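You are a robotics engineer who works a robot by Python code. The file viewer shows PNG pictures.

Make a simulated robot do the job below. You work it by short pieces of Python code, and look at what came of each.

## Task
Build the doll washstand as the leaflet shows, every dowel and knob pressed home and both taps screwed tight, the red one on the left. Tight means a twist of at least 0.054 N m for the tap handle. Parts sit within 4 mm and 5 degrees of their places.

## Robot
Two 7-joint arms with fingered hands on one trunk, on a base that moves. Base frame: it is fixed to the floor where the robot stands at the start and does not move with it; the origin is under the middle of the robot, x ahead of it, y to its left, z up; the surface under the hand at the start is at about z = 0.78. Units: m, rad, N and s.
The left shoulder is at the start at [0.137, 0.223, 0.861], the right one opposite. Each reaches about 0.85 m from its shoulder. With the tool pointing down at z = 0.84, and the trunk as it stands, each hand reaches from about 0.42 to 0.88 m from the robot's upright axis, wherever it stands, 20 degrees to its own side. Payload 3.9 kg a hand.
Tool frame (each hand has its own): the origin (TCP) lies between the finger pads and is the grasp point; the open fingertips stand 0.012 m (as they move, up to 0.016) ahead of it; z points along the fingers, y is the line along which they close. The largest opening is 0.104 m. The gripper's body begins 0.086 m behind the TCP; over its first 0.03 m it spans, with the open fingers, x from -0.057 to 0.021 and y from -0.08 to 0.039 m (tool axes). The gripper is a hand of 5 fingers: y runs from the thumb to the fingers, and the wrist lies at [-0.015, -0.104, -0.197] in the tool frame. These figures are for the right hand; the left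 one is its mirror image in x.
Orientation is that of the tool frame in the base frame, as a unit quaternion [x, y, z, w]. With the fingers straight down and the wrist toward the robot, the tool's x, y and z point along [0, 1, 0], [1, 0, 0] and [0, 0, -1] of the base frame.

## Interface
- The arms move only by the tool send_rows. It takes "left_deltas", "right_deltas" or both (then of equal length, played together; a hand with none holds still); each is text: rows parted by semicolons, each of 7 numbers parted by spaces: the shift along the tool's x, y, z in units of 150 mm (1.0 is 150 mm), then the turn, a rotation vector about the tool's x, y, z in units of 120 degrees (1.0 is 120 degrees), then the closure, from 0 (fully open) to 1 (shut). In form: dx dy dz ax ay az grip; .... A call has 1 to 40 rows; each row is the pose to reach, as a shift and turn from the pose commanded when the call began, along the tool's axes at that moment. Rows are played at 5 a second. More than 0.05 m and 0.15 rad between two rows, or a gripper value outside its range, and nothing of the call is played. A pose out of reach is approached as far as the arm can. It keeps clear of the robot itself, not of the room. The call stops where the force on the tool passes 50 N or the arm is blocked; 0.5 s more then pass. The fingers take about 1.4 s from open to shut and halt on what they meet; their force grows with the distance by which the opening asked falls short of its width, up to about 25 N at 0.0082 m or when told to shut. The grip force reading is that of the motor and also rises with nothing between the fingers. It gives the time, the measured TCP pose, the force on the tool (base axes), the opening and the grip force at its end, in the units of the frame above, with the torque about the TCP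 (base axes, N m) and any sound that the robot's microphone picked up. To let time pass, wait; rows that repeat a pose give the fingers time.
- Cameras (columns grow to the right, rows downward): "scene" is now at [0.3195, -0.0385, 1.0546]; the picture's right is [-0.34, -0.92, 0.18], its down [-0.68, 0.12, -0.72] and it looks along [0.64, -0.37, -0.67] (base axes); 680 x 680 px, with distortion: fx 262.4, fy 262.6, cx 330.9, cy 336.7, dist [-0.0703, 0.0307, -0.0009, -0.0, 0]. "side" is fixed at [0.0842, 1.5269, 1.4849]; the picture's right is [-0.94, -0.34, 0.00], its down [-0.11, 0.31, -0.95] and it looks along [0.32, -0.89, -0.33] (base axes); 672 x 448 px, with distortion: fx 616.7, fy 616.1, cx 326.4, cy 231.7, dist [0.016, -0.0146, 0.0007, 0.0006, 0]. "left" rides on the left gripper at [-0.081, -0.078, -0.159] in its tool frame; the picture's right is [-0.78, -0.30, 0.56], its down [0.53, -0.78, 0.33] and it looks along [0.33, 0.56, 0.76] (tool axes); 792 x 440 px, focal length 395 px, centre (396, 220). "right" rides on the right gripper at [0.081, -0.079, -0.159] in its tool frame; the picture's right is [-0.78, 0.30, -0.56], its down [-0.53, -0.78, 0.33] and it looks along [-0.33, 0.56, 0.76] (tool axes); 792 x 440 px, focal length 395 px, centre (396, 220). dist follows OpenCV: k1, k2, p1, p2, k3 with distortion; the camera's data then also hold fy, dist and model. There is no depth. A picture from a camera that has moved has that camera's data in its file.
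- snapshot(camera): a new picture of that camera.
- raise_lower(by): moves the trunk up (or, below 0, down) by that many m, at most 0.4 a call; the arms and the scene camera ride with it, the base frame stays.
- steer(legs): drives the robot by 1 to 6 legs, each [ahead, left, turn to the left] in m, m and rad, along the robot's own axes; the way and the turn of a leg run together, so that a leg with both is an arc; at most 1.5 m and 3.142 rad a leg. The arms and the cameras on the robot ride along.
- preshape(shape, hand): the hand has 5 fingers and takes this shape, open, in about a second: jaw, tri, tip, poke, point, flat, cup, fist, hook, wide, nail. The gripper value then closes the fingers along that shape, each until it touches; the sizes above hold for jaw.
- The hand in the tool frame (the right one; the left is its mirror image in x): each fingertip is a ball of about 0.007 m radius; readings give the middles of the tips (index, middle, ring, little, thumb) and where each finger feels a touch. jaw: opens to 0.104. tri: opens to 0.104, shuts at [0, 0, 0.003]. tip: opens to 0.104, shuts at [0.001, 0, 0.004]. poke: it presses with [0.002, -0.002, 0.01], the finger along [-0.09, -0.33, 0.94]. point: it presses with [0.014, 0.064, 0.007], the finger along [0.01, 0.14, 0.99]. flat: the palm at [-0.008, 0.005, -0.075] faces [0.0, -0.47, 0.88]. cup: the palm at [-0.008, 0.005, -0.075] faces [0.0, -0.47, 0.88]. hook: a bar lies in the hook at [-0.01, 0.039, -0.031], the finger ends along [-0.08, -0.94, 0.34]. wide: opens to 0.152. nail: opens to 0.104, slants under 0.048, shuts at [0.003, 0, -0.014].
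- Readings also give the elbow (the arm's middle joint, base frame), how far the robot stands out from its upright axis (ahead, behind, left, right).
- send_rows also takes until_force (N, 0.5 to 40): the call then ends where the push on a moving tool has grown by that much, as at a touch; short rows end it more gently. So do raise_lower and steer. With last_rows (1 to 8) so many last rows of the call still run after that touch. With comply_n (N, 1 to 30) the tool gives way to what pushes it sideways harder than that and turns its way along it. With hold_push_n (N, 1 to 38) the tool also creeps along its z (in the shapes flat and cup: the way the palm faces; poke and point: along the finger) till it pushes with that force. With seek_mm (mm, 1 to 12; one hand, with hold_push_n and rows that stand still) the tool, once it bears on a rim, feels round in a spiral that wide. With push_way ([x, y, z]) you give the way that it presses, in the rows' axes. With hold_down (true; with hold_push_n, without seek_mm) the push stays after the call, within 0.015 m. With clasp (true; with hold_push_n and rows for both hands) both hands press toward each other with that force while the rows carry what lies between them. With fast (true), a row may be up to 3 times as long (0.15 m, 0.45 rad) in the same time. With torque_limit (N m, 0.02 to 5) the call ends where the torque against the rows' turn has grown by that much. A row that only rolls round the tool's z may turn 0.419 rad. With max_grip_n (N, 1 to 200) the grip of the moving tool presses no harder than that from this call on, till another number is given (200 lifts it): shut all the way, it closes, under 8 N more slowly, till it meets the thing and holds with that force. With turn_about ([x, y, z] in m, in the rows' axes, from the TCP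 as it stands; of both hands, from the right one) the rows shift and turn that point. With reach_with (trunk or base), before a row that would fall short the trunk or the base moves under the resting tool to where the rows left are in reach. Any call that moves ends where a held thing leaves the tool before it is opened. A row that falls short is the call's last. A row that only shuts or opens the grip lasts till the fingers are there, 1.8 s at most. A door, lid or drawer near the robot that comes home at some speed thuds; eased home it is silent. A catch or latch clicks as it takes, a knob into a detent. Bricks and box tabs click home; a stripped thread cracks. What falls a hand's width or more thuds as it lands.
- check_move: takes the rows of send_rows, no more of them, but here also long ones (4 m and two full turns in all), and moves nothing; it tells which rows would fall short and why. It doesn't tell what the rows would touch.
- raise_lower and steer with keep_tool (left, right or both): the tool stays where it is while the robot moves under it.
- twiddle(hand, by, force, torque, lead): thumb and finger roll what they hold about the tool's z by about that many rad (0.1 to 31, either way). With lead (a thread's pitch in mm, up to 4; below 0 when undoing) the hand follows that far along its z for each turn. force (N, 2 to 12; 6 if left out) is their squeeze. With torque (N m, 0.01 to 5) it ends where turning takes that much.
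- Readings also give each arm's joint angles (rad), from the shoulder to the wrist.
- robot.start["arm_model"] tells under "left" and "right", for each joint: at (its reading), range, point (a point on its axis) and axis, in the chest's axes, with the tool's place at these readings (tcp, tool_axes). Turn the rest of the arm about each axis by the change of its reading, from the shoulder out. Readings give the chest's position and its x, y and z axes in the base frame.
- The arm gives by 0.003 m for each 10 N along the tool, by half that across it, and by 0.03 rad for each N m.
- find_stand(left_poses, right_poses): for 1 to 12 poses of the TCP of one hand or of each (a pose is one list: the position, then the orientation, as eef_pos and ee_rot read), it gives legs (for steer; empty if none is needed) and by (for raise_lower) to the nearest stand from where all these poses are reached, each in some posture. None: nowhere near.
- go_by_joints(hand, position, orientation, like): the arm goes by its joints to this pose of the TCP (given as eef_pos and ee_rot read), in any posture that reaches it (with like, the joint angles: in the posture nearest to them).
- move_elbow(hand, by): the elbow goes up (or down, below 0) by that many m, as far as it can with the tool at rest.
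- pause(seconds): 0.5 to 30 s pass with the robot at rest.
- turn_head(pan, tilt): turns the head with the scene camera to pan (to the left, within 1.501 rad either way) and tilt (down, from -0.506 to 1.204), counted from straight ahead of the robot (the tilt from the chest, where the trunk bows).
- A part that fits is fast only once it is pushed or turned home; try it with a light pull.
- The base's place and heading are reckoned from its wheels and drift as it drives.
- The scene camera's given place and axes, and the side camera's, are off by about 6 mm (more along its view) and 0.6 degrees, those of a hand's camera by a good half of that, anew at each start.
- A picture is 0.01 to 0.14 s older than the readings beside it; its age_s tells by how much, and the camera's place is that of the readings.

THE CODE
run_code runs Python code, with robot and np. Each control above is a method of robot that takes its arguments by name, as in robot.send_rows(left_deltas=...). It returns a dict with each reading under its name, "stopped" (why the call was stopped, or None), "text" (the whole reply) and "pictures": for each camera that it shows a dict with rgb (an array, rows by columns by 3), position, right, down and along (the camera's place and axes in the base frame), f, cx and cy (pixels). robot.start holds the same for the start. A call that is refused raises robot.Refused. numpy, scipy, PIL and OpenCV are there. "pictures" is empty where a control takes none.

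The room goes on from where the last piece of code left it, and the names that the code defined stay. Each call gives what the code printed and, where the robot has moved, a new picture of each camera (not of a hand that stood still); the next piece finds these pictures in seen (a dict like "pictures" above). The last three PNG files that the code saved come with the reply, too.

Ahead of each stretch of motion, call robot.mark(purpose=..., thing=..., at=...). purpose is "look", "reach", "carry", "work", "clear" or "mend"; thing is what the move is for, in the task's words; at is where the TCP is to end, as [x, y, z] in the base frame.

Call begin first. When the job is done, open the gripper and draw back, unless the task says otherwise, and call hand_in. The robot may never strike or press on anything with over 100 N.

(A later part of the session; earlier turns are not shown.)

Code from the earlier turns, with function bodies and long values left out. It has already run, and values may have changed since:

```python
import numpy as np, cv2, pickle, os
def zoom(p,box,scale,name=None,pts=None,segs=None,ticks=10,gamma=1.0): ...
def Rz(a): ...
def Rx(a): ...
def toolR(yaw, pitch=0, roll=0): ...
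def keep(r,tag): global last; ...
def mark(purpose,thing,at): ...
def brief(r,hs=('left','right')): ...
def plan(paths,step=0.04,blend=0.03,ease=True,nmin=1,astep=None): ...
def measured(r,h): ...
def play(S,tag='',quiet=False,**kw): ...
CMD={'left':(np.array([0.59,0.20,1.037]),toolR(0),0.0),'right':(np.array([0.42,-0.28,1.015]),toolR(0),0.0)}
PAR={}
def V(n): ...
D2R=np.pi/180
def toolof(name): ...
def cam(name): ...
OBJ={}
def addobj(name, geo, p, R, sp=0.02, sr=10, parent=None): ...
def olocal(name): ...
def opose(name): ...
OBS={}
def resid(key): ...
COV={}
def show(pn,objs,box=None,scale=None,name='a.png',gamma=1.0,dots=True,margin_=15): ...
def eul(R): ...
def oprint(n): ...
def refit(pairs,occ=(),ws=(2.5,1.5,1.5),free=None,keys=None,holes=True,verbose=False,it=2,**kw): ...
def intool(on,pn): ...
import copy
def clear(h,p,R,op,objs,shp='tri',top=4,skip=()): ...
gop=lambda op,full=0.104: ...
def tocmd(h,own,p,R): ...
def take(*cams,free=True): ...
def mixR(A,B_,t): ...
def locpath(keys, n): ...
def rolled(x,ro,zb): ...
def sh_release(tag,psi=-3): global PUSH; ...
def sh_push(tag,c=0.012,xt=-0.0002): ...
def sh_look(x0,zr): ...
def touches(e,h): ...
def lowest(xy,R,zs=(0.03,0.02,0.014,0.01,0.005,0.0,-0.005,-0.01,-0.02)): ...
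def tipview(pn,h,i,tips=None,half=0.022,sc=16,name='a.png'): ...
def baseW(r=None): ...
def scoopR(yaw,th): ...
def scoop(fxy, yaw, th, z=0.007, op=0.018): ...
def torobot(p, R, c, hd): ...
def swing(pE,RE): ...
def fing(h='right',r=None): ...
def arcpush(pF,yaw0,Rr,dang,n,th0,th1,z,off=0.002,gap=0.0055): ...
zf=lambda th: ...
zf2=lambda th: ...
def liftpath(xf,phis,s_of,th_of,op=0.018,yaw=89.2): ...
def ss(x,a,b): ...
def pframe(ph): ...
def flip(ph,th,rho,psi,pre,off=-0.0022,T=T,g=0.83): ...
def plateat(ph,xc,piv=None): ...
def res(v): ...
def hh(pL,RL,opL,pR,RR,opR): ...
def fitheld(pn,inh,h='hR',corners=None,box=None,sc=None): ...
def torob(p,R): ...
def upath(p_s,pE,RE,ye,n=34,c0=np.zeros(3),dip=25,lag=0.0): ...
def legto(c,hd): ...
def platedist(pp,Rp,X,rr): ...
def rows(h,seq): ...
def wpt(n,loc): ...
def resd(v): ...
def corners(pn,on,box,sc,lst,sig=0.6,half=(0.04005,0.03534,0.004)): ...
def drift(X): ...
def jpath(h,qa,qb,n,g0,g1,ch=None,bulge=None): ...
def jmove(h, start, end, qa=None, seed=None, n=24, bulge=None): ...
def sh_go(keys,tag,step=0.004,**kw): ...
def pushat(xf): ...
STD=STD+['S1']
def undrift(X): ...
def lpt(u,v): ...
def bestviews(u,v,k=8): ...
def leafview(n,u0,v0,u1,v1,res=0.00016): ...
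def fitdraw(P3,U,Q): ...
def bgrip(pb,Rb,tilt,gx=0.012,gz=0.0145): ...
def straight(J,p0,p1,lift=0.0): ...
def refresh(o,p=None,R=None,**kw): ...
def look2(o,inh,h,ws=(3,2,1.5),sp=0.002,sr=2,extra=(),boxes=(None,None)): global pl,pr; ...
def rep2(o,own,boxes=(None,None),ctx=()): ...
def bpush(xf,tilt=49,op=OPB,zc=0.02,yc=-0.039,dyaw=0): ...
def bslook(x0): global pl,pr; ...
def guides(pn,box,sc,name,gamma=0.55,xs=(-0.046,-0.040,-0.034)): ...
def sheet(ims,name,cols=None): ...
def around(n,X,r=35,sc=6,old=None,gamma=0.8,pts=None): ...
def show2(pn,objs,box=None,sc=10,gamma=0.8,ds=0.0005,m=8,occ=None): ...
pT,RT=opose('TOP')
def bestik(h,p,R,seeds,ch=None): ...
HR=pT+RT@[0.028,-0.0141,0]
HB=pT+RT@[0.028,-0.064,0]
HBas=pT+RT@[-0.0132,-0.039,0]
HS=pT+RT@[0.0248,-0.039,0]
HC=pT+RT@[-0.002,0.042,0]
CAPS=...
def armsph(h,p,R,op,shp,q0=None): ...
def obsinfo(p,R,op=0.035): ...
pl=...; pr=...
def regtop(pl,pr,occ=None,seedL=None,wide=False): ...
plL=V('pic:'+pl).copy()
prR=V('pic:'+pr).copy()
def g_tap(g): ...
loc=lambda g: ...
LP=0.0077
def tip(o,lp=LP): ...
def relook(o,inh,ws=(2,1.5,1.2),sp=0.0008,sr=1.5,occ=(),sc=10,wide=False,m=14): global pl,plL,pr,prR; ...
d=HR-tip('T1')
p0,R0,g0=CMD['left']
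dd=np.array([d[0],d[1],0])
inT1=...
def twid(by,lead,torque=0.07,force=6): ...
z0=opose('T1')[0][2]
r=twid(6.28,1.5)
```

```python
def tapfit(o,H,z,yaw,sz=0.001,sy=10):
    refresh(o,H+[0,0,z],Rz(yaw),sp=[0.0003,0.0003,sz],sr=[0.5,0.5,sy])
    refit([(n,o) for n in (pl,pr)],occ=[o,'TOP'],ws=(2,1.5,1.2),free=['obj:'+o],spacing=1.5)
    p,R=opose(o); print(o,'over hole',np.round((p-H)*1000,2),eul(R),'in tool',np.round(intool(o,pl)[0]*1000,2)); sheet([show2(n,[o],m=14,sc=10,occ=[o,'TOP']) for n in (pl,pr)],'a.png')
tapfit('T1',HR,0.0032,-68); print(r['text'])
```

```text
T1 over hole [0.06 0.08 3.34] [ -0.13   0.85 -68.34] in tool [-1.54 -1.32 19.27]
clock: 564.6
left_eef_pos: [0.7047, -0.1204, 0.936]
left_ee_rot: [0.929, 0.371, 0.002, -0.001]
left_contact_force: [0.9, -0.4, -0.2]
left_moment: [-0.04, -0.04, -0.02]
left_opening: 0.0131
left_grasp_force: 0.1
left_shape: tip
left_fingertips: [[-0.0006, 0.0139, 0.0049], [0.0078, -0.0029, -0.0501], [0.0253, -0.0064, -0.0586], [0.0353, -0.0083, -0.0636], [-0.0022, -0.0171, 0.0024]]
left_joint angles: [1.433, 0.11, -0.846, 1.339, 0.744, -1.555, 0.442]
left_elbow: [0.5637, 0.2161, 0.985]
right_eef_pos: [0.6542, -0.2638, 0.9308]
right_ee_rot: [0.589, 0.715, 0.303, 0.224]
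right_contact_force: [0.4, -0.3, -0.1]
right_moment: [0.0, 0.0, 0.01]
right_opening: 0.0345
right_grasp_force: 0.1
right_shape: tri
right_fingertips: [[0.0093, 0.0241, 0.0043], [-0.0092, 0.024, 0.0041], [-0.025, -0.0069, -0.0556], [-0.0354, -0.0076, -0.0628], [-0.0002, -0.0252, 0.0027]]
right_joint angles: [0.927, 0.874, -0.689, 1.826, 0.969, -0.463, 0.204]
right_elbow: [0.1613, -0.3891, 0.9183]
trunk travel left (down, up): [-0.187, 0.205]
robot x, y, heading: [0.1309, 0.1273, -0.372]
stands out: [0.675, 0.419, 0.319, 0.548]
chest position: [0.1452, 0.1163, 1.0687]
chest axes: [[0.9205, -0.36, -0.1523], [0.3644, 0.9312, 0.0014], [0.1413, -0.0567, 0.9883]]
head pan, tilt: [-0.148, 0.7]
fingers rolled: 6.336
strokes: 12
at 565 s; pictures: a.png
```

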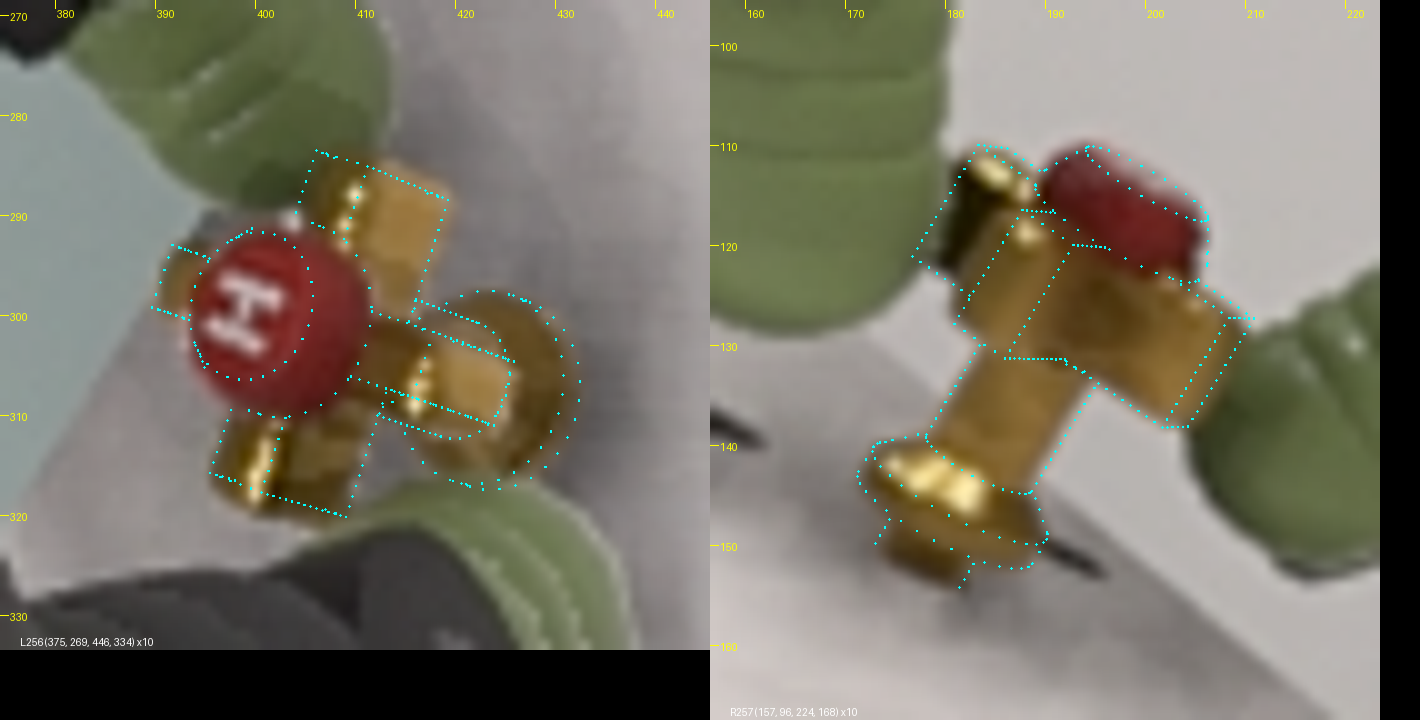

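```python
p0,R0,g0=CMD['left']; d=R0@np.array([-0.0005,-0.0011,0])
play({'left':[(p0+d,R0,g0)]},'centre',quiet=True,max_grip_n=200)
r=twid(17,1.4,torque=0.075)
relook('T1',None,ws=None); tapfit('T1',HR,0.0003,-68,sy=30)
```

```text
t=651.4 stopped=the grip shut on nothing
  left [ 0.6475 -0.0077  0.9338] yaw 5.09 z [-0.0077  0.0142 -0.9999] F [ 3.7  2.5 -2.5] M [ 0.04 -0.02  0.01] open 0.0 gf 25.2 
     q [1.408, -0.028, -0.805, 1.281, 0.372, -1.784, 0.841] elb [0.384 0.204 0.976]
  | left_mean force: [1.16, 2.19, 0.1]
  | left_touch: [[-0.0031, -0.0083, -0.0053], -, -, -, -]
  | right_mean force: [0.02, 0.06, 0.16]
  | fingers rolled: 14.539
  | strokes: 23
  | stopped: the grip shut on nothing
[[-0.0042, -0.0085, -0.0001], [0.0088, -0.0013, -0.0545], [0.0253, -0.0059, -0.0639], [0.0363, -0.0067, -0.069], [0.0058, 0.006, -0.0031]]
[array([ 4.31, -0.15,  1.27, -0.05, -0.01,  0.11]), array([ 4.82,  6.22, -1.41,  0.  ,  0.41,  0.54])] [('L258', 'e', 33, 0.2), ('R259', 'e', 179, 0.41), ('R259', 'h', 2, 2.65)]
T1 [641.2 -13.7 917.1] rpy [ -0.13   0.85 -68.34] sd [0.09 0.08 0.06] [0.25 0.27 0.44]
T1 over hole [ 0.14 -0.62  0.32] [ -0.04  -0.95 -71.72] in tool [ -6.59 -11.51  19.55]
at 652 s; pictures: scene, left, side, a.png
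```

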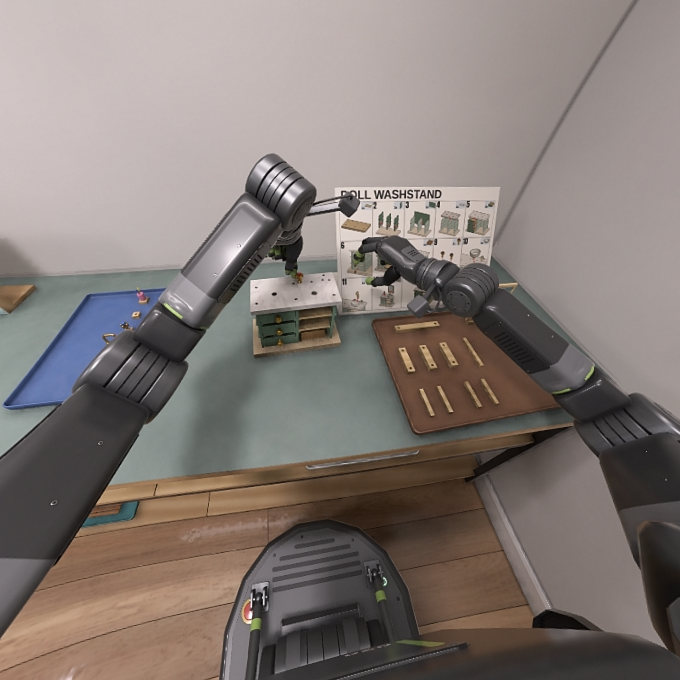

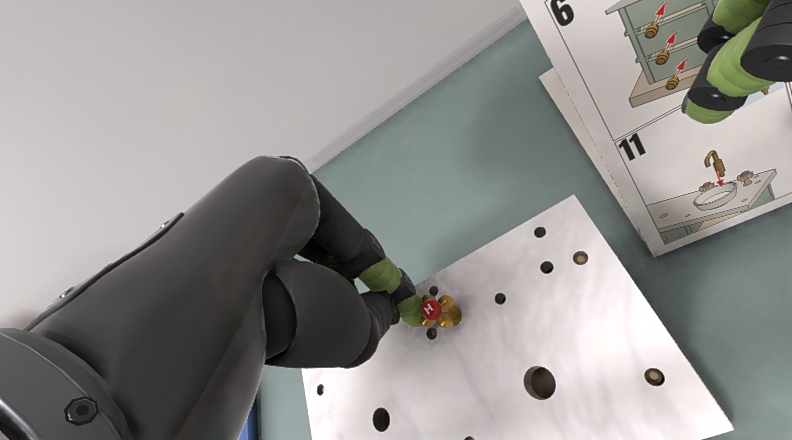

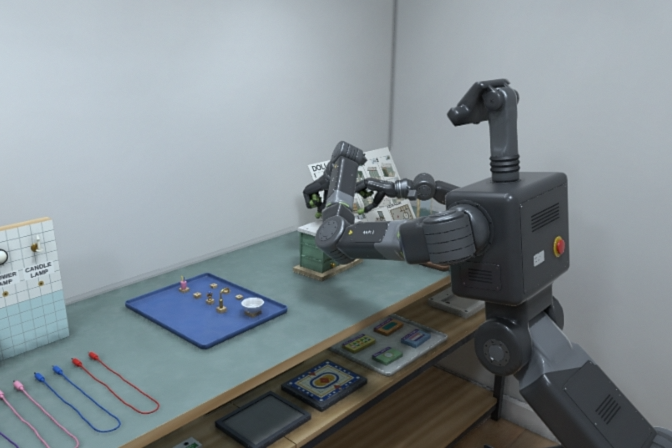

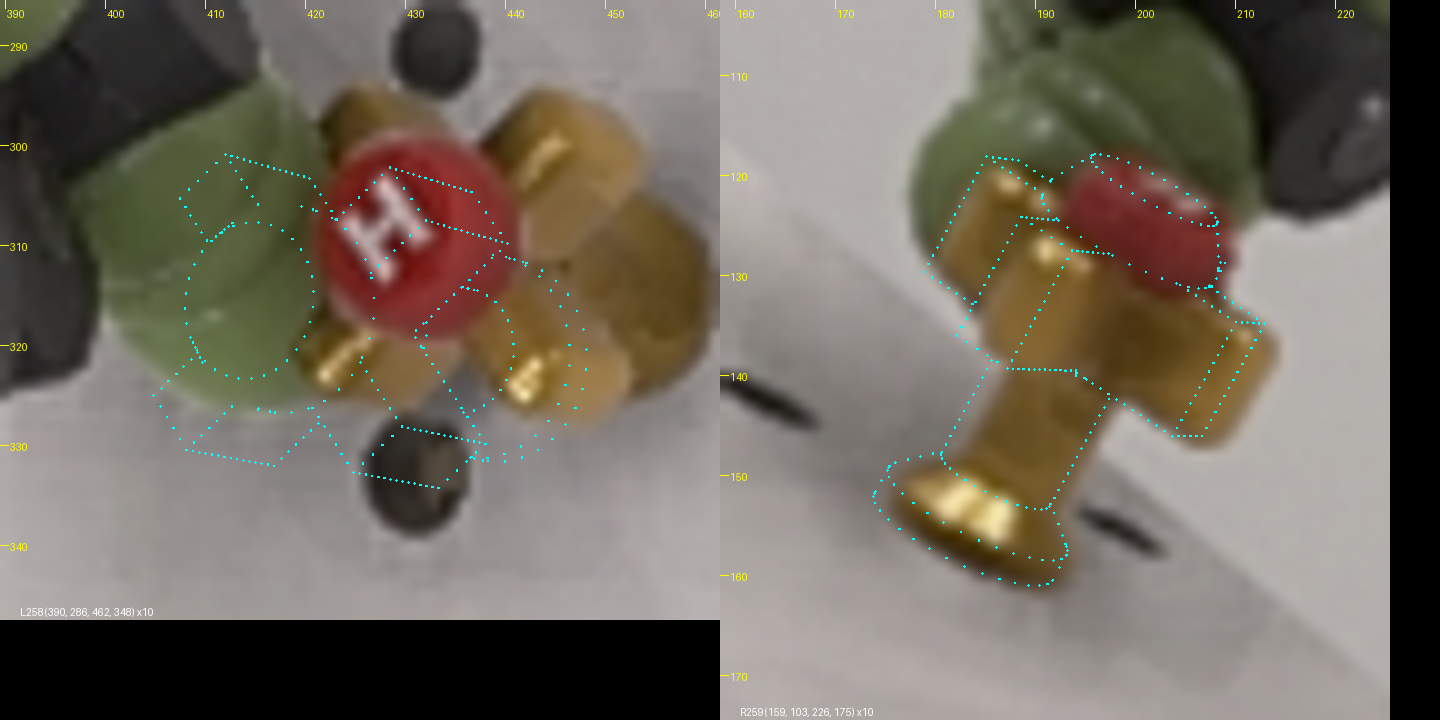

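```python
print(r['text'][:900]); ps=take('scene')
for n,s in ((pl,np.array([0.0035,0.0012,0.0003,0,-0.002,0])),(pr,np.array([0.0014,-0.00015,-0.0003,-0.0007,-0.003,0.0003]))):
    PAR['pic:'+n]['v'][:]=s; PAR['pic:'+n]['m'][:]=s; PAR['pic:'+n]['s'][:3]=0.0003 if n[0]=='R' else 0.0015
    for k in [k for k in OBS if k[0]==n]: OBS.pop(k)
show(pl,STD,name='a.png',box=(290,160,792,440)); show(pr,STD+['bs'],name='b.png',box=(0,20,340,440))
sheet([zoom(cam('C244'),(235,255,355,365),6),zoom(cam(ps),(235,255,355,365),6)],'c.png')
print({k:OBJ[k]['parent'] for k in STD+['bs']})
```

```text
clock: 651.4
left_eef_pos: [0.714, -0.1181, 0.9338]
left_ee_rot: [0.8, 0.6, 0.004, -0.007]
left_contact_force: [4.4, 1.0, -2.5]
left_mean force: [1.16, 2.19, 0.1]
left_moment: [0.03, -0.03, 0.01]
left_opening: 0.0
left_grasp_force: 25.2
left_shape: tip
left_fingertips: [[-0.0042, -0.0085, -0.0001], [0.0088, -0.0013, -0.0545], [0.0253, -0.0059, -0.0639], [0.0363, -0.0067, -0.069], [0.0058, 0.006, -0.0031]]
left_touch: [[-0.0031, -0.0083, -0.0053], -, -, -, -]
left_joint angles: [1.408, -0.028, -0.805, 1.281, 0.372, -1.784, 0.841]
left_elbow: [0.5452, 0.1752, 0.9757]
right_eef_pos: [0.6545, -0.2641, 0.9306]
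right_ee_rot: [0.59, 0.714, 0.303, 0.225]
right_contact_force: [-0.2, 0.3, 0.3]
right_mean force: [0.02, 0.06, 0.16]
right_moment: [0.0, 0.03, 0.0]
right_opening: 0.0345
right_grasp_force: 0.0
right_shape: tri
right_fingertips: [[0.0093, 0.0241, 0.0043], [-0.0092, 0.024, 0.0041], [-0.02
a.png box (290, 160, 792, 440) scale 2.590
b.png box (0, 20, 340, 440) scale 2.381
{'U1': 'board', 'U2': 'board', 'U3': 'board', 'BK': 'board', 'TOP': 'board', 'D1': 'board', 'D2': 'board', 'D3': 'board', 'board': None, 'K1': 'board', 'K2': 'board', 'K3': 'board', 'S2': 'board', 'S1': 'board', 'bs': None}
at 654 s; pictures: a.png, b.png, c.png
```

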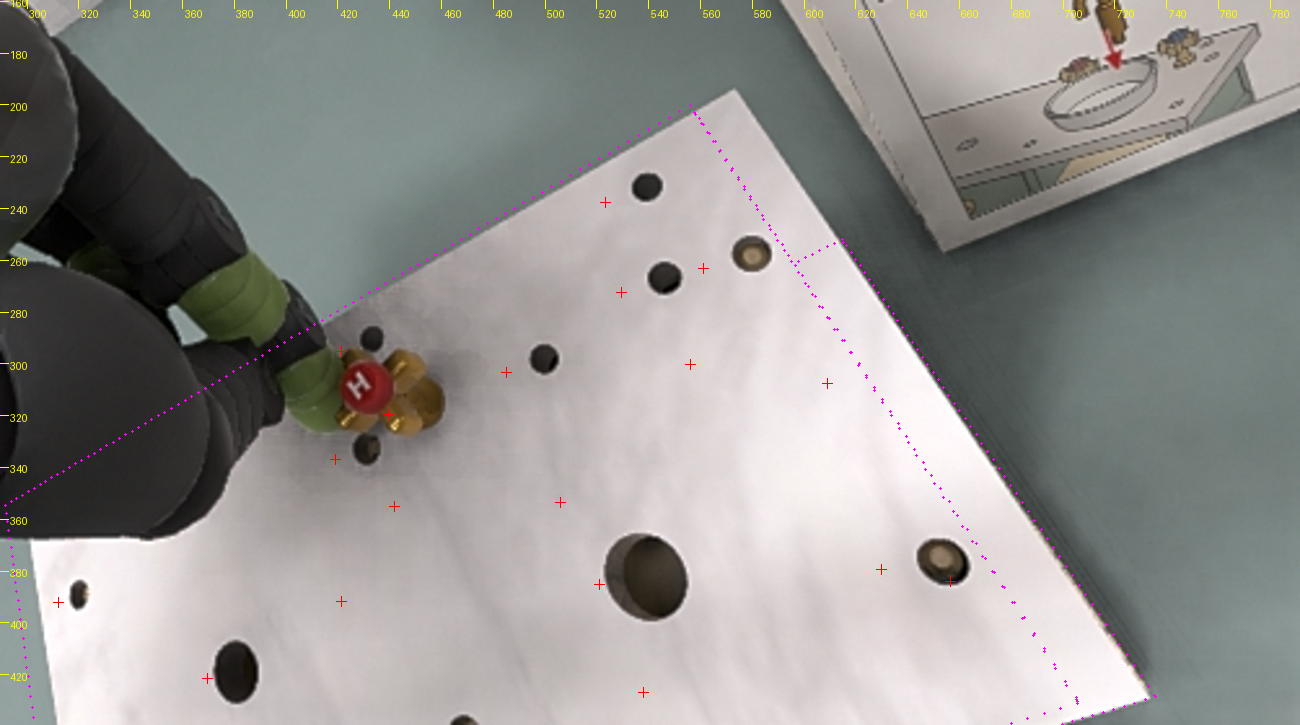

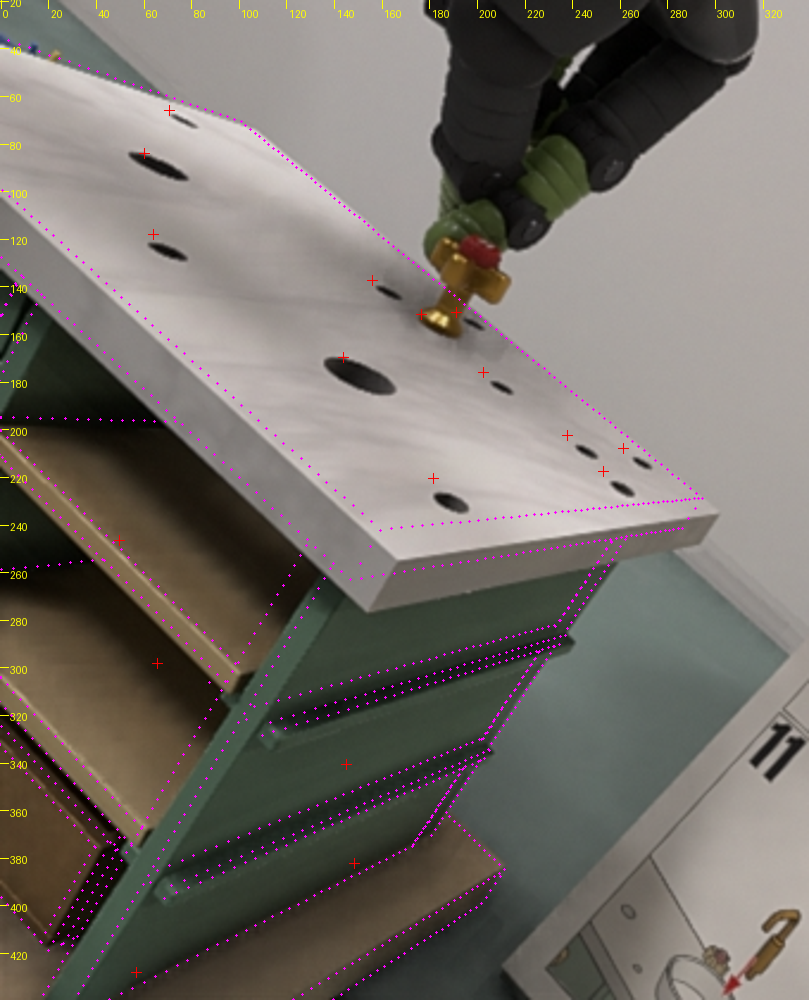

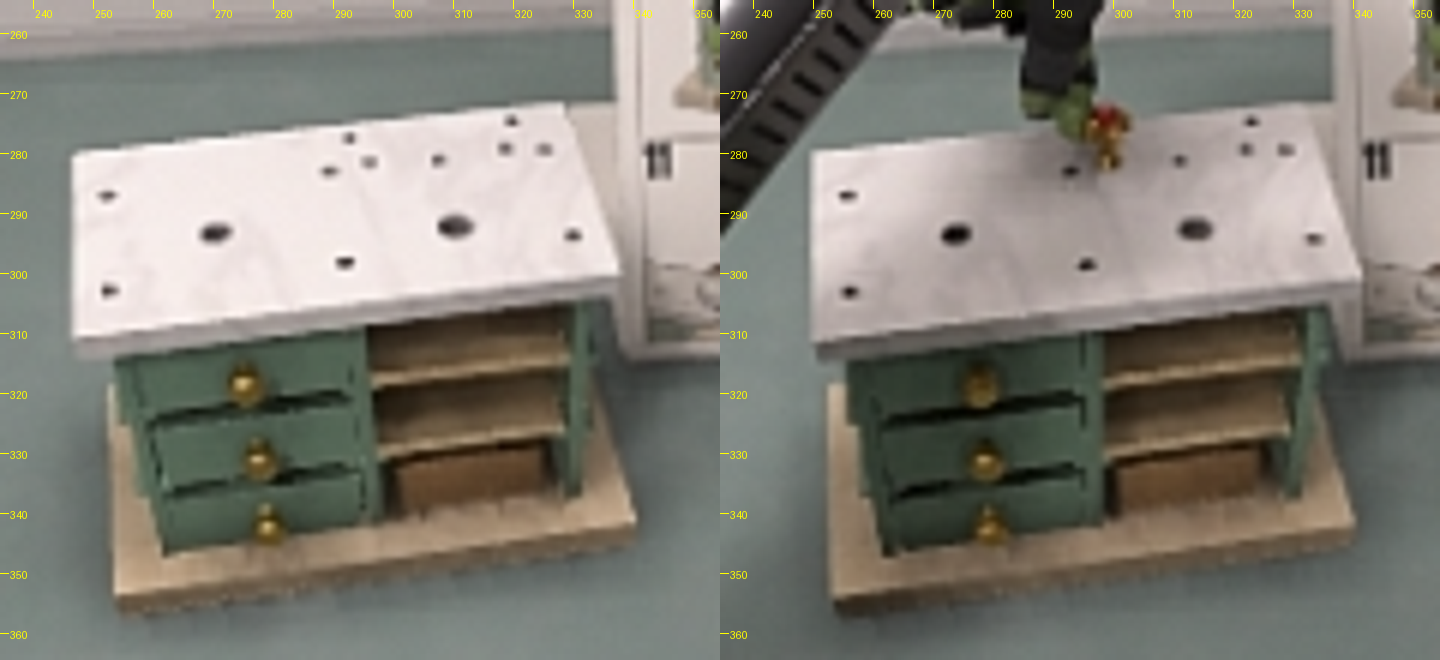

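```python
TOP0=copy.deepcopy((OBJ['TOP'],PAR['obj:TOP'])); TOPl=olocal('TOP'); print(TOPl[0],eul(TOPl[1]))
for u in ('U1','U2','U3','BK'): print(u,np.round(olocal(u)[0]*1000,2),eul(olocal(u)[1]))
def settop(d=(0,0,0),sp=(0.003,0.003,0.0004),sr=(0.3,0.3,1.5)):
    for k in [k for k in OBS if k[1]=='TOP']: OBS.pop(k)
    addobj('TOP','top',TOPl[0]+np.array(d),TOPl[1],sp=sp,sr=sr,parent='board')
def holes():
    global HR,HB,HBas,HS,HC,pT,RT
    pT,RT=opose('TOP'); HR=pT+RT@[0.028,-0.0141,0]; HB=pT+RT@[0.028,-0.064,0]; HBas=pT+RT@[-0.0132,-0.039,0]; HS=pT+RT@[0.0248,-0.039,0]; HC=pT+RT@[-0.002,0.042,0]
settop((0,-0.006,0))
refit([(pr,'board')],occ=STD,free=['pic:'+pr],ws=(2,1.5))
refit([(pr,'board'),(pr,'TOP'),(pl,'TOP')],occ=STD,free=['pic:'+pr,'pic:'+pl,'obj:TOP'],ws=(5,3,2,1.5),verbose=True)
print('TOP',np.round(olocal('TOP')[0]*1000,2),eul(olocal('TOP')[1]),V('pic:'+pl),V('pic:'+pr)); holes()
tapfit('T1',HR,0.0001,-68+10,sy=20)
M=[robot.snapshot(camera='left').get('left_moment') for _ in range(5)]; print(M)
```

```text
[0.0008 0.001  0.1203] [-0.18  0.08  0.15]
U1 [  0.24 -77.91   0.3 ] [ 0.07  0.07 -0.1 ]
U2 [ 0.16 -0.    0.52] [ 0.03  0.18 -0.12]
U3 [-0.11 78.16  0.16] [-0.06  0.03 -0.15]
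BK [44.   0.   0.3] [0. 0. 0.]
('R259', 'board', 'e') 63 med 0.10 px, >1px: 2
('R259', 'TOP', 'e') 256 med 0.22 px, >1px: 2
('R259', 'TOP', 'h') 20 med 0.12 px, >1px: 1
('L258', 'TOP', 'e') 114 med 0.12 px, >1px: 0
('L258', 'TOP', 'h') 16 med 0.22 px, >1px: 0
TOP [ -1.72  -7.02 120.5 ] [-0.2  -0.44 -0.15] [ 0.0024  0.0007  0.     -0.0037 -0.0027 -0.0018] [ 0.0014 -0.0005 -0.0007 -0.0022 -0.0003  0.0016]
T1 over hole [0.   0.15 0.28] [ -0.5   -0.   -61.91] in tool [-14.84 -12.64  17.75]
[None, None, None, None, None]
at 658 s; pictures: a.png
```

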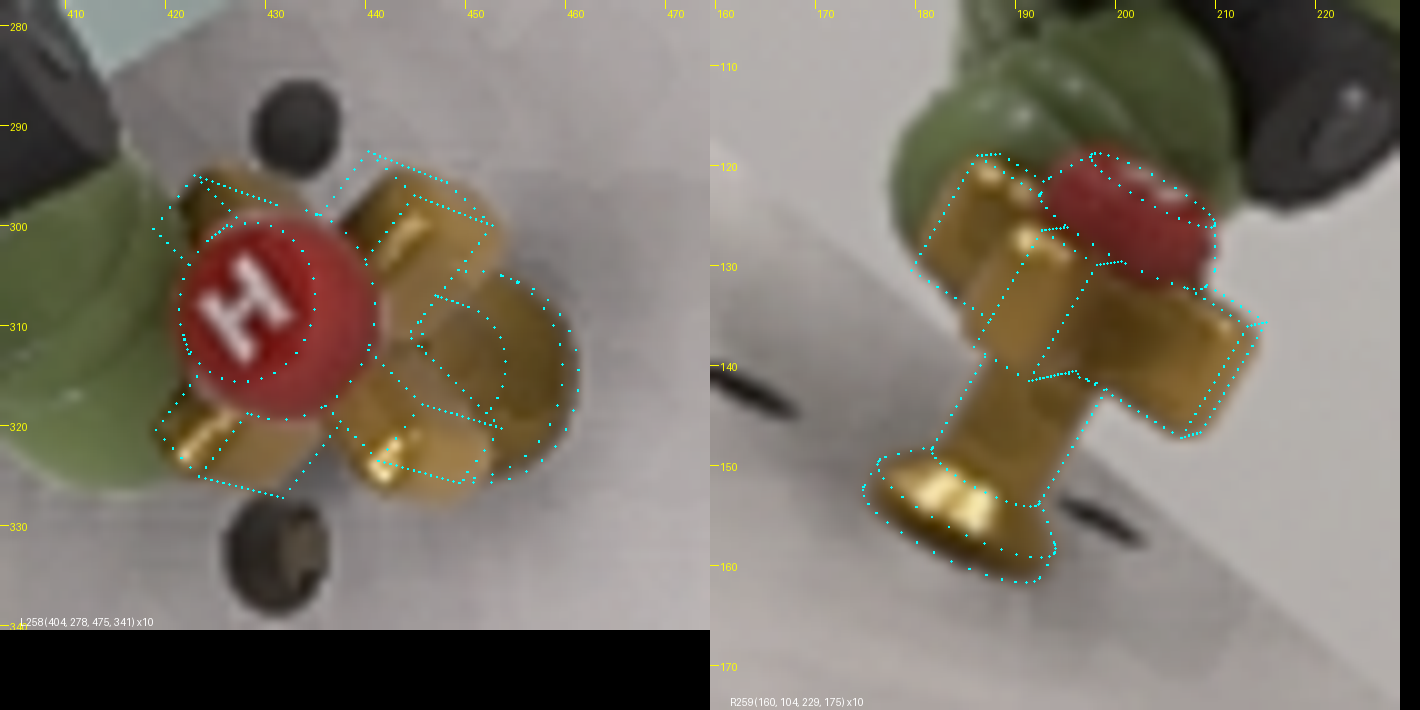

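```python
p0,R0,_=CMD['left']; Ru=toolR(0)
seq=[(p0+np.array(d)/1000,mixR(R0,Ru,t),g) for d,t,g in (((1,3,0.5),0,1.0),((2,7,2),0,1.0),((3,11,7),0.2,1.0),((2,11,15),0.5,0.95),((-2,6,21),0.8,0.82),((-7,-3,22),1,gop(0.03)))]
mark('mend','red tap',seq[-1][0]); r=play({'left':seq},'off red',max_grip_n=8); print(r['left_fingertips'])
pl,pr=take('left','right')
for n,s in ((pl,V('pic:L258')*[1,1,1,0.5,0.5,0.5]),(pr,V('pic:R259'))):
    PAR['pic:'+n]['v'][:]=s; PAR['pic:'+n]['m'][:]=s; PAR['pic:'+n]['s'][:3]=0.0004 if n[0]=='R' else 0.0015
show(pl,STD,name='a.png',box=(290,160,792,440)); show(pr,STD+['bs'],name='b.png',box=(0,20,340,440))
```

```text
t=659.7 stopped=None
  left [ 0.6386 -0.0111  0.9564] yaw -0.09 z [ 0.0011  0.0017 -1.    ] F [-0.5  0.5  1. ] M [ 0.02 -0.    0.02] open 0.0196 gf 0.2 
     q [1.518, 0.063, -0.939, 1.325, 0.604, -1.73, 0.888] elb [0.394 0.232 1.01 ]
  | left joints allow a turn about the tool's z of: [1.745, -1.222]
  meas-cmd left [-2.  -0.4  0.6] [ 0.09 -0.06 -0.09]
[[-0.0004, 0.0194, 0.0035], [0.009, -0.0033, -0.0471], [0.0248, -0.0064, -0.0557], [0.0374, -0.0082, -0.0632], [0.0006, -0.0203, 0.0022]]
a.png box (290, 160, 792, 440) scale 2.590
b.png box (0, 20, 340, 440) scale 2.381
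at 660 s; pictures: scene, left, side, a.png, b.png
```

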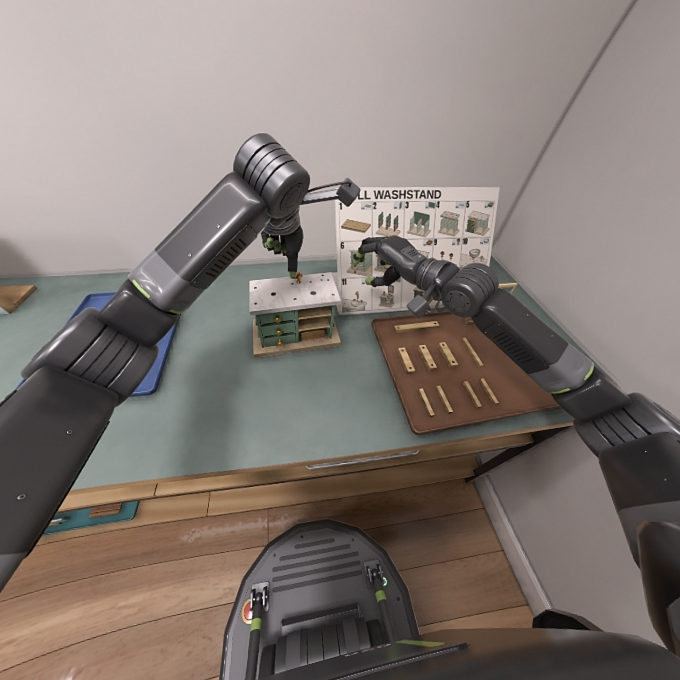

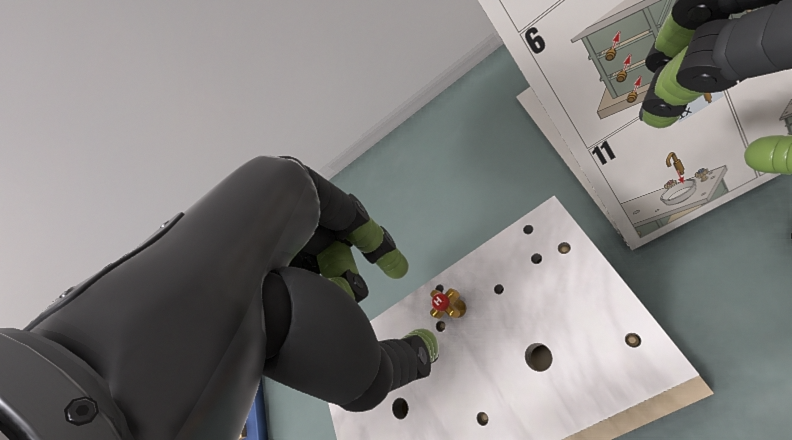

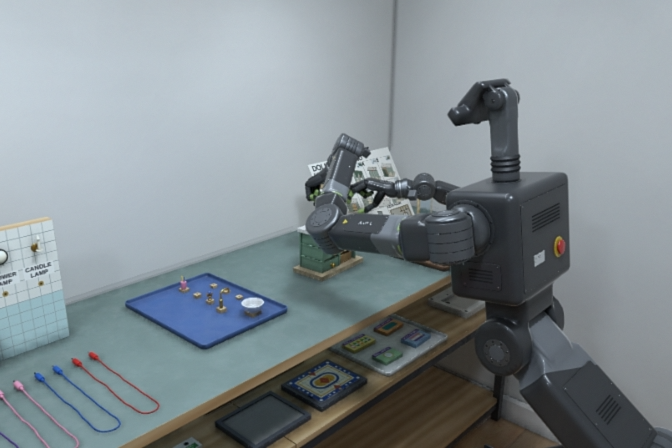

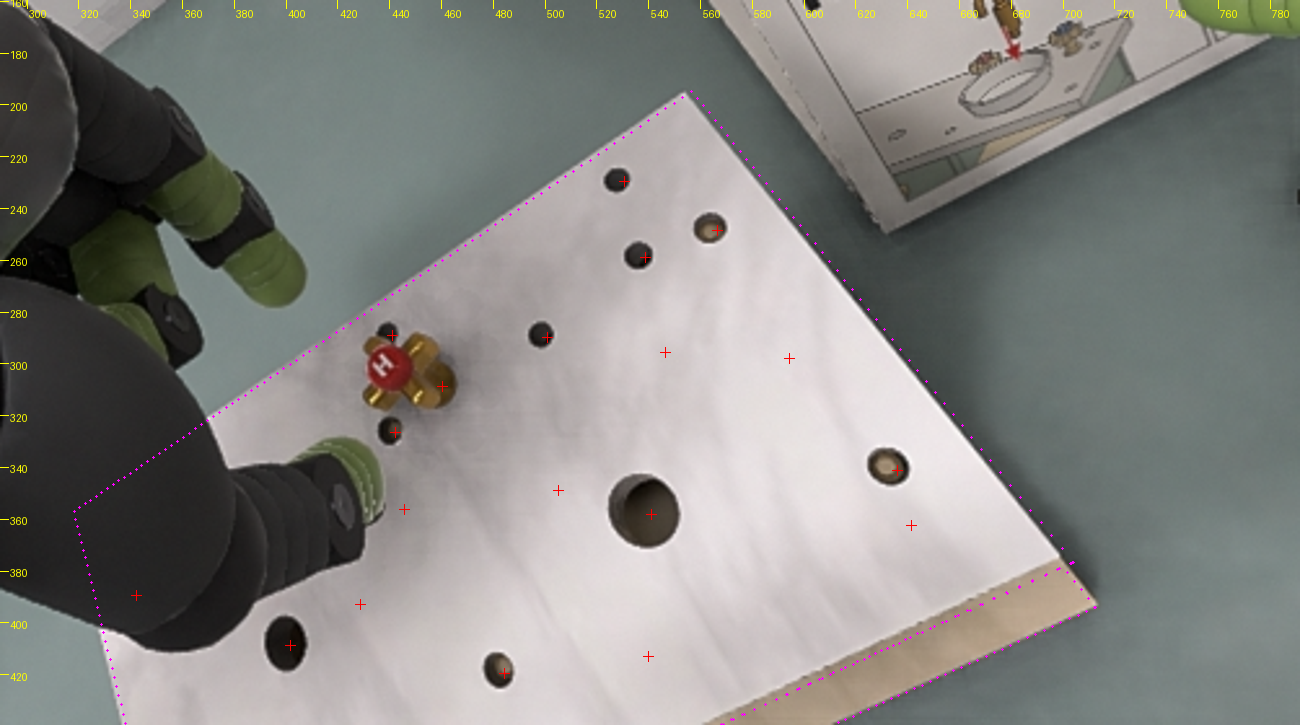

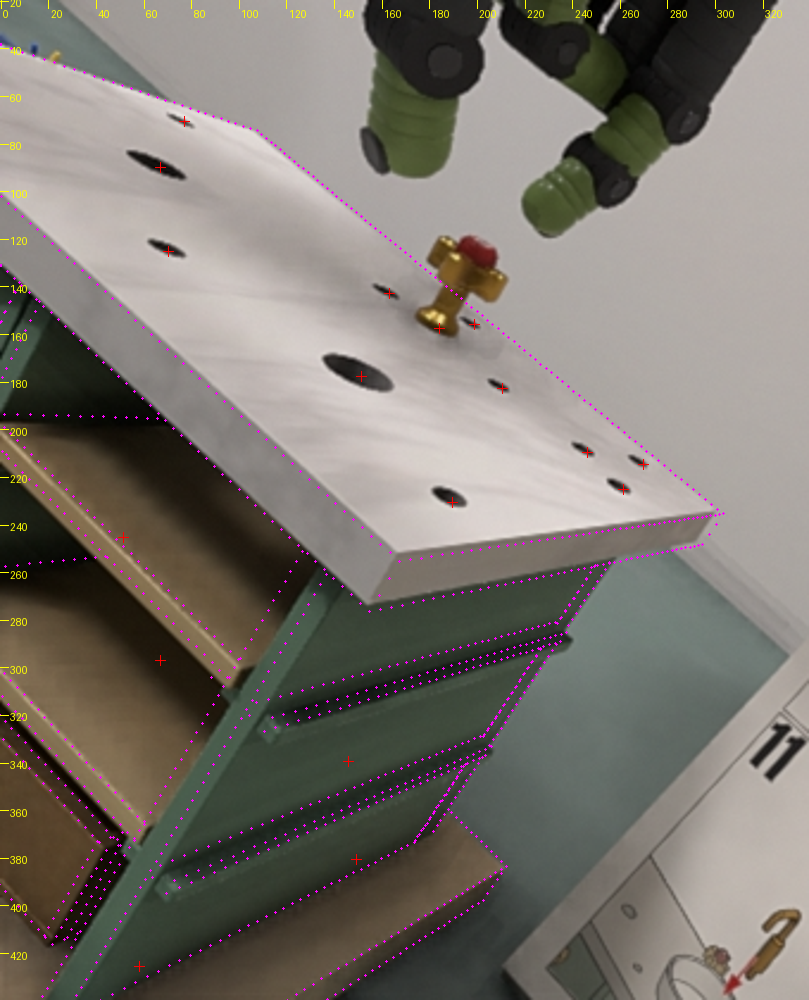

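```python
U0={u:olocal(u) for u in ('U1','U2','U3')}
def setup_(u,rx=0,sp=(0.0005,0.0005,0.0006),sr=(2.5,1.5,0.3)):
    for k in [k for k in OBS if k[1]==u]: OBS.pop(k)
    addobj(u,'up',U0[u][0],Rx(rx)@U0[u][1],sp=sp,sr=sr,parent='board')
def frame(d,rx,us=('U1',),ws=(4,2.5,1.5,1.5),new=True):
    global pl,pr,plL,prR
    if new:
        pl,pr=take('left','right')
    for n,s in ((pl,plL),(pr,prR)):
        PAR['pic:'+n]['v'][:]=s; PAR['pic:'+n]['m'][:]=s; PAR['pic:'+n]['s'][:3]=0.0006 if n[0]=='R' else 0.0015
    settop(d)
    for u in U0: setup_(u,rx)
    refit([(pr,'board')],occ=STD,free=['pic:'+pr],ws=(2,1.5))
    refit([(pr,'board'),(pl,'board'),(pr,'TOP'),(pl,'TOP')]+[(pr,u) for u in us],occ=STD,free=['pic:'+pr,'pic:'+pl,'obj:TOP']+['obj:'+u for u in us],ws=ws)
    plL=V('pic:'+pl).copy(); prR=V('pic:'+pr).copy(); holes()
    for o in ('TOP',)+tuple(us): print(o,np.round(olocal(o)[0]*1000,2),eul(olocal(o)[1]),np.round(COV['obj:'+o][:3]*1000,2))
    print([np.round(np.r_[V('pic:'+n)[:3]*1000,V('pic:'+n)[3:]/D2R],2) for n in (pl,pr)],[(n,k,len(resid((n,'TOP',k))),round(float(np.median(np.abs(resid((n,'TOP',k))))),2)) for n in (pl,pr) for k in 'eh' if (n,'TOP',k) in OBS])
plL=V('pic:'+pl).copy(); prR=np.array([0.0014,-0.0003,-0.0005,-0.0015,-0.002,0.0008])
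frame((-0.0015,-0.0065,0),3,new=False)
tapfit('T1',HR,0.0001,-68,sy=8)
show(pr,STD+['bs'],name='b.png',box=(0,180,310,440),gamma=0.7)
```

```text
TOP [ -1.05  -5.24 120.36] [-0.26 -0.07 -0.01] [0.22 0.18 0.23]
U1 [  0.39 -78.37   0.4 ] [ 1.92  0.06 -0.22] [0.27 0.16 0.29]
[array([ 2.14,  1.51, -0.12, -0.13, -0.09, -0.07]), array([ 1.43, -0.44, -0.6 , -0.08, -0.1 ,  0.07])] [('L261', 'e', 106, 0.1), ('L261', 'h', 16, 0.62), ('R262', 'e', 254, 0.36), ('R262', 'h', 18, 0.43)]
T1 over hole [-0.03  0.12  0.3 ] [  0.2    0.24 -67.76] in tool [-10.37  -2.21  41.45]
b.png box (0, 180, 310, 440) scale 3.846
at 660 s; pictures: a.png, b.png
```

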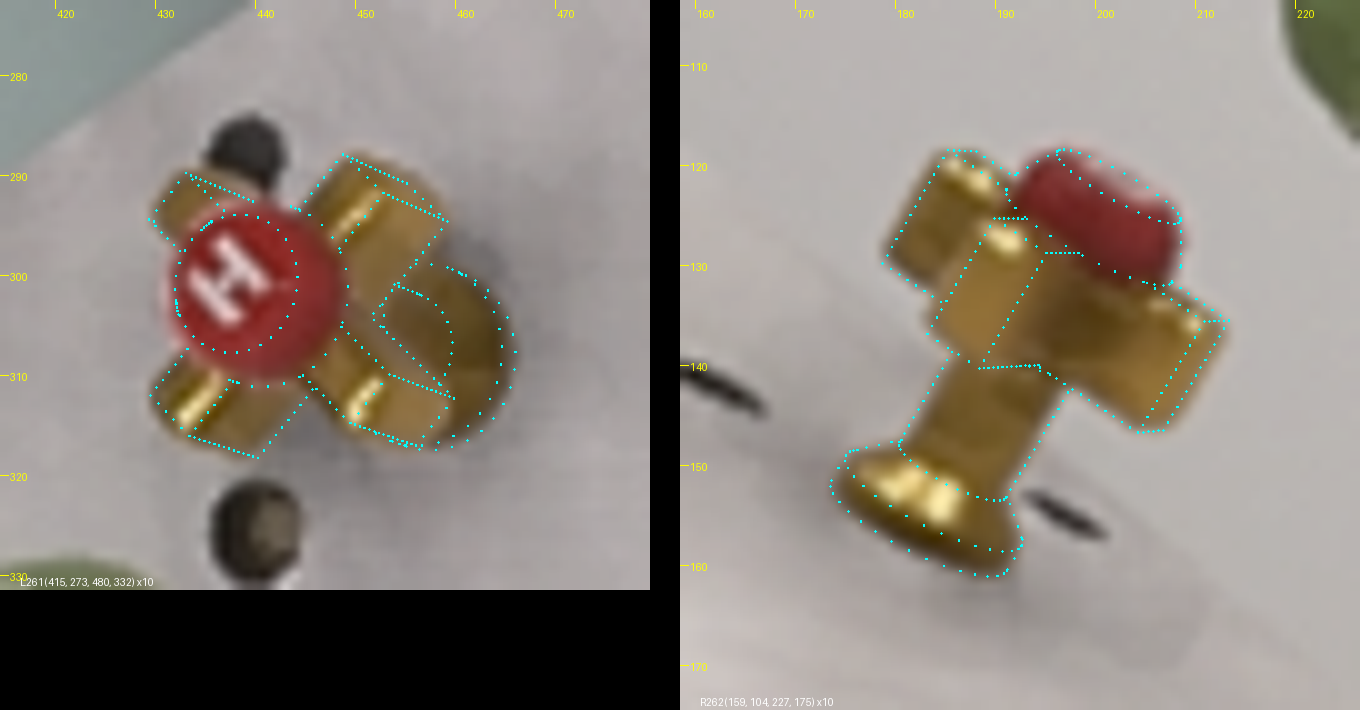

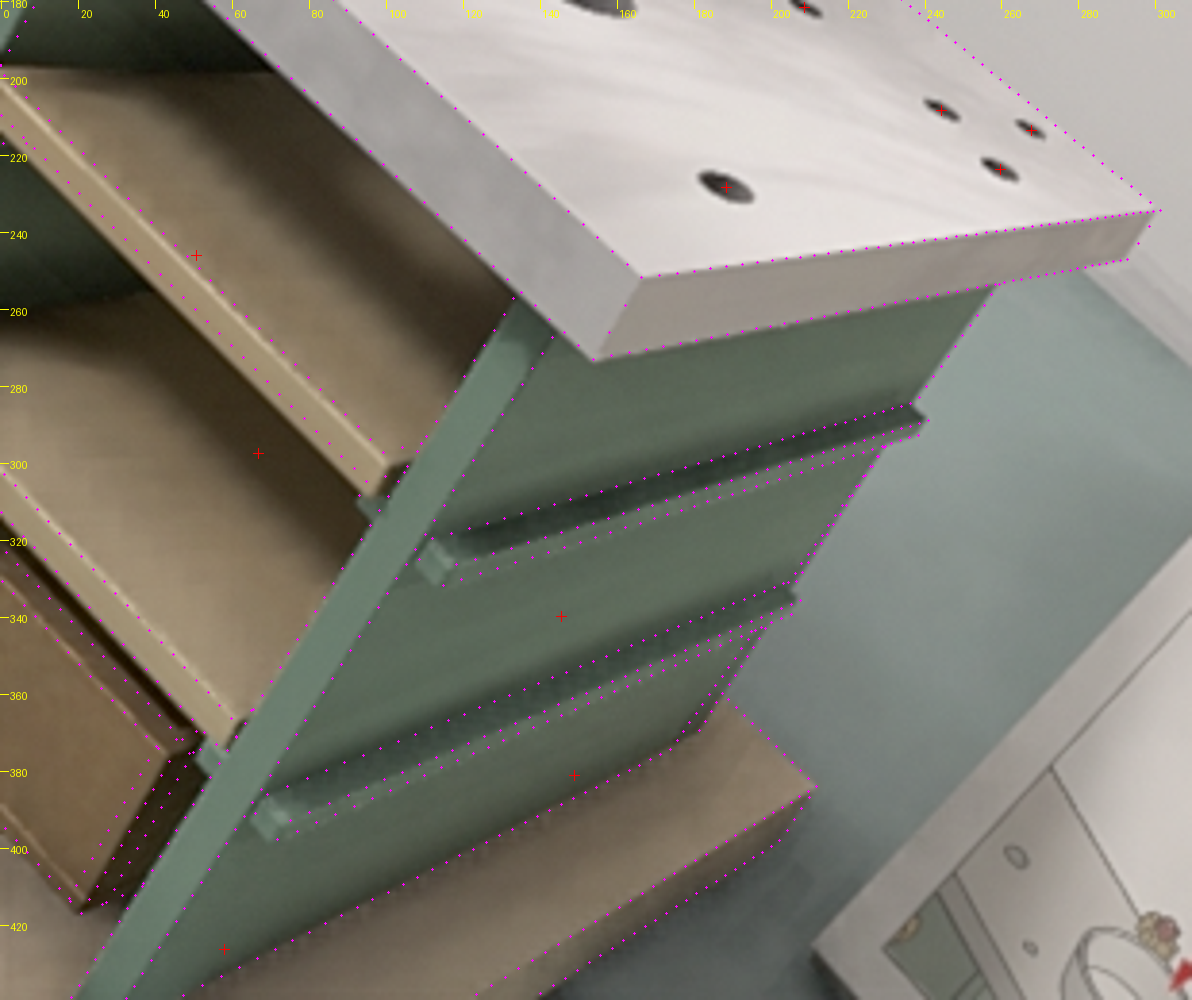

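```python
print([k for k in robot.snapshot(camera='left') if k!='pictures'])
Rg=toolR(-23); PC=np.array([-0.0005,-0.0005,0.0195])
pg=HR+[0,0,0.0002]-Rg@PC; pc,Rc=tocmd('left',pl,pg,Rg); Rc=Rg; print(pg,pc,CMD['left'][0])
p0,R0,g0=CMD['left']
S=plan({'left':[(np.r_[pc[:2],p0[2]-0.004],Rc,gop(0.028)),(pc,Rc,gop(0.028))]},step=0.008,blend=0.005,astep=0.12)
CAPS['t1']=[(HR+[0,0,0.015],HR+[0,0,0.0165],0.0085),(HR+[0,0,0.018],HR+[0,0,0.019],0.0046)]
print([clear('left',p,R,0.028,['t1','TOP'],'tip',1)[0] for p,R,g in S['left']])
mark('reach','red tap',pg); r=play(S,'regrip red'); print(r['left_fingertips'])
relook('T1',None,ws=None); print('in tool',intool('T1',pl)[0]*1000,eul(intool('T1',pl)[1]@toolR(45)))
```

```text
['stopped', 'text', 'taken']
[ 0.6403 -0.0199  0.9337] [ 0.639  -0.021   0.9338] [ 0.6405 -0.0107  0.9558]
[(15.0, 't1', 'thumb'), (14.7, 't1', 'i1'), (13.9, 't1', 'i1'), (13.3, 't1', 'i1'), (12.7, 't1', 'i1'), (12.2, 't1', 'i1'), (11.9, 't1', 'i1'), (11.6, 't1', 'i1'), (11.5, 't1', 'i1'), (11.5, 't1', 'i1'), (7.7, 't1', 'i1'), (5.3, 't1', 'thumb'), (5.0, 't1', 'thumb')]
t=662.7 stopped=None
  left [ 0.6372 -0.0208  0.9329] yaw -22.85 z [-0.0014  0.0043 -1.    ] F [-0.1 -0.4  0. ] M [ 0.    0.   -0.02] open 0.0275 gf 0.0 
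     q [1.485, 0.14, -0.96, 1.346, 0.806, -1.511, 0.55] elb [0.39  0.257 0.999]
  | left joints allow a turn about the tool's z of: [1.396, -1.571]
  meas-cmd left [-1.8  0.2 -0.9] [0.24 0.08 0.15]
[[0.0003, 0.0209, 0.0041], [0.0089, -0.0038, -0.0478], [0.025, -0.0071, -0.0553], [0.0368, -0.0083, -0.062], [0.0, -0.0223, 0.0029]]
[array([ 2.06,  0.5 ,  0.35, -0.12, -0.06, -0.08]), array([ 1.32, -0.5 , -0.44, -0.12, -0.09,  0.05])] [('L263', 'e', 185, 0.09), ('L263', 'h', 14, 0.85), ('R264', 'e', 246, 0.38), ('R264', 'h', 18, 0.5)]
T1 [639.6 -20.  914.3] rpy [  0.2    0.24 -67.76] sd [0.1  0.1  0.05] [0.28 0.29 0.43]
in tool [ 0.431  -0.5274 19.2508] [ 0.07  0.33 -0.23]
at 663 s; pictures: scene, left, side, a.png
```

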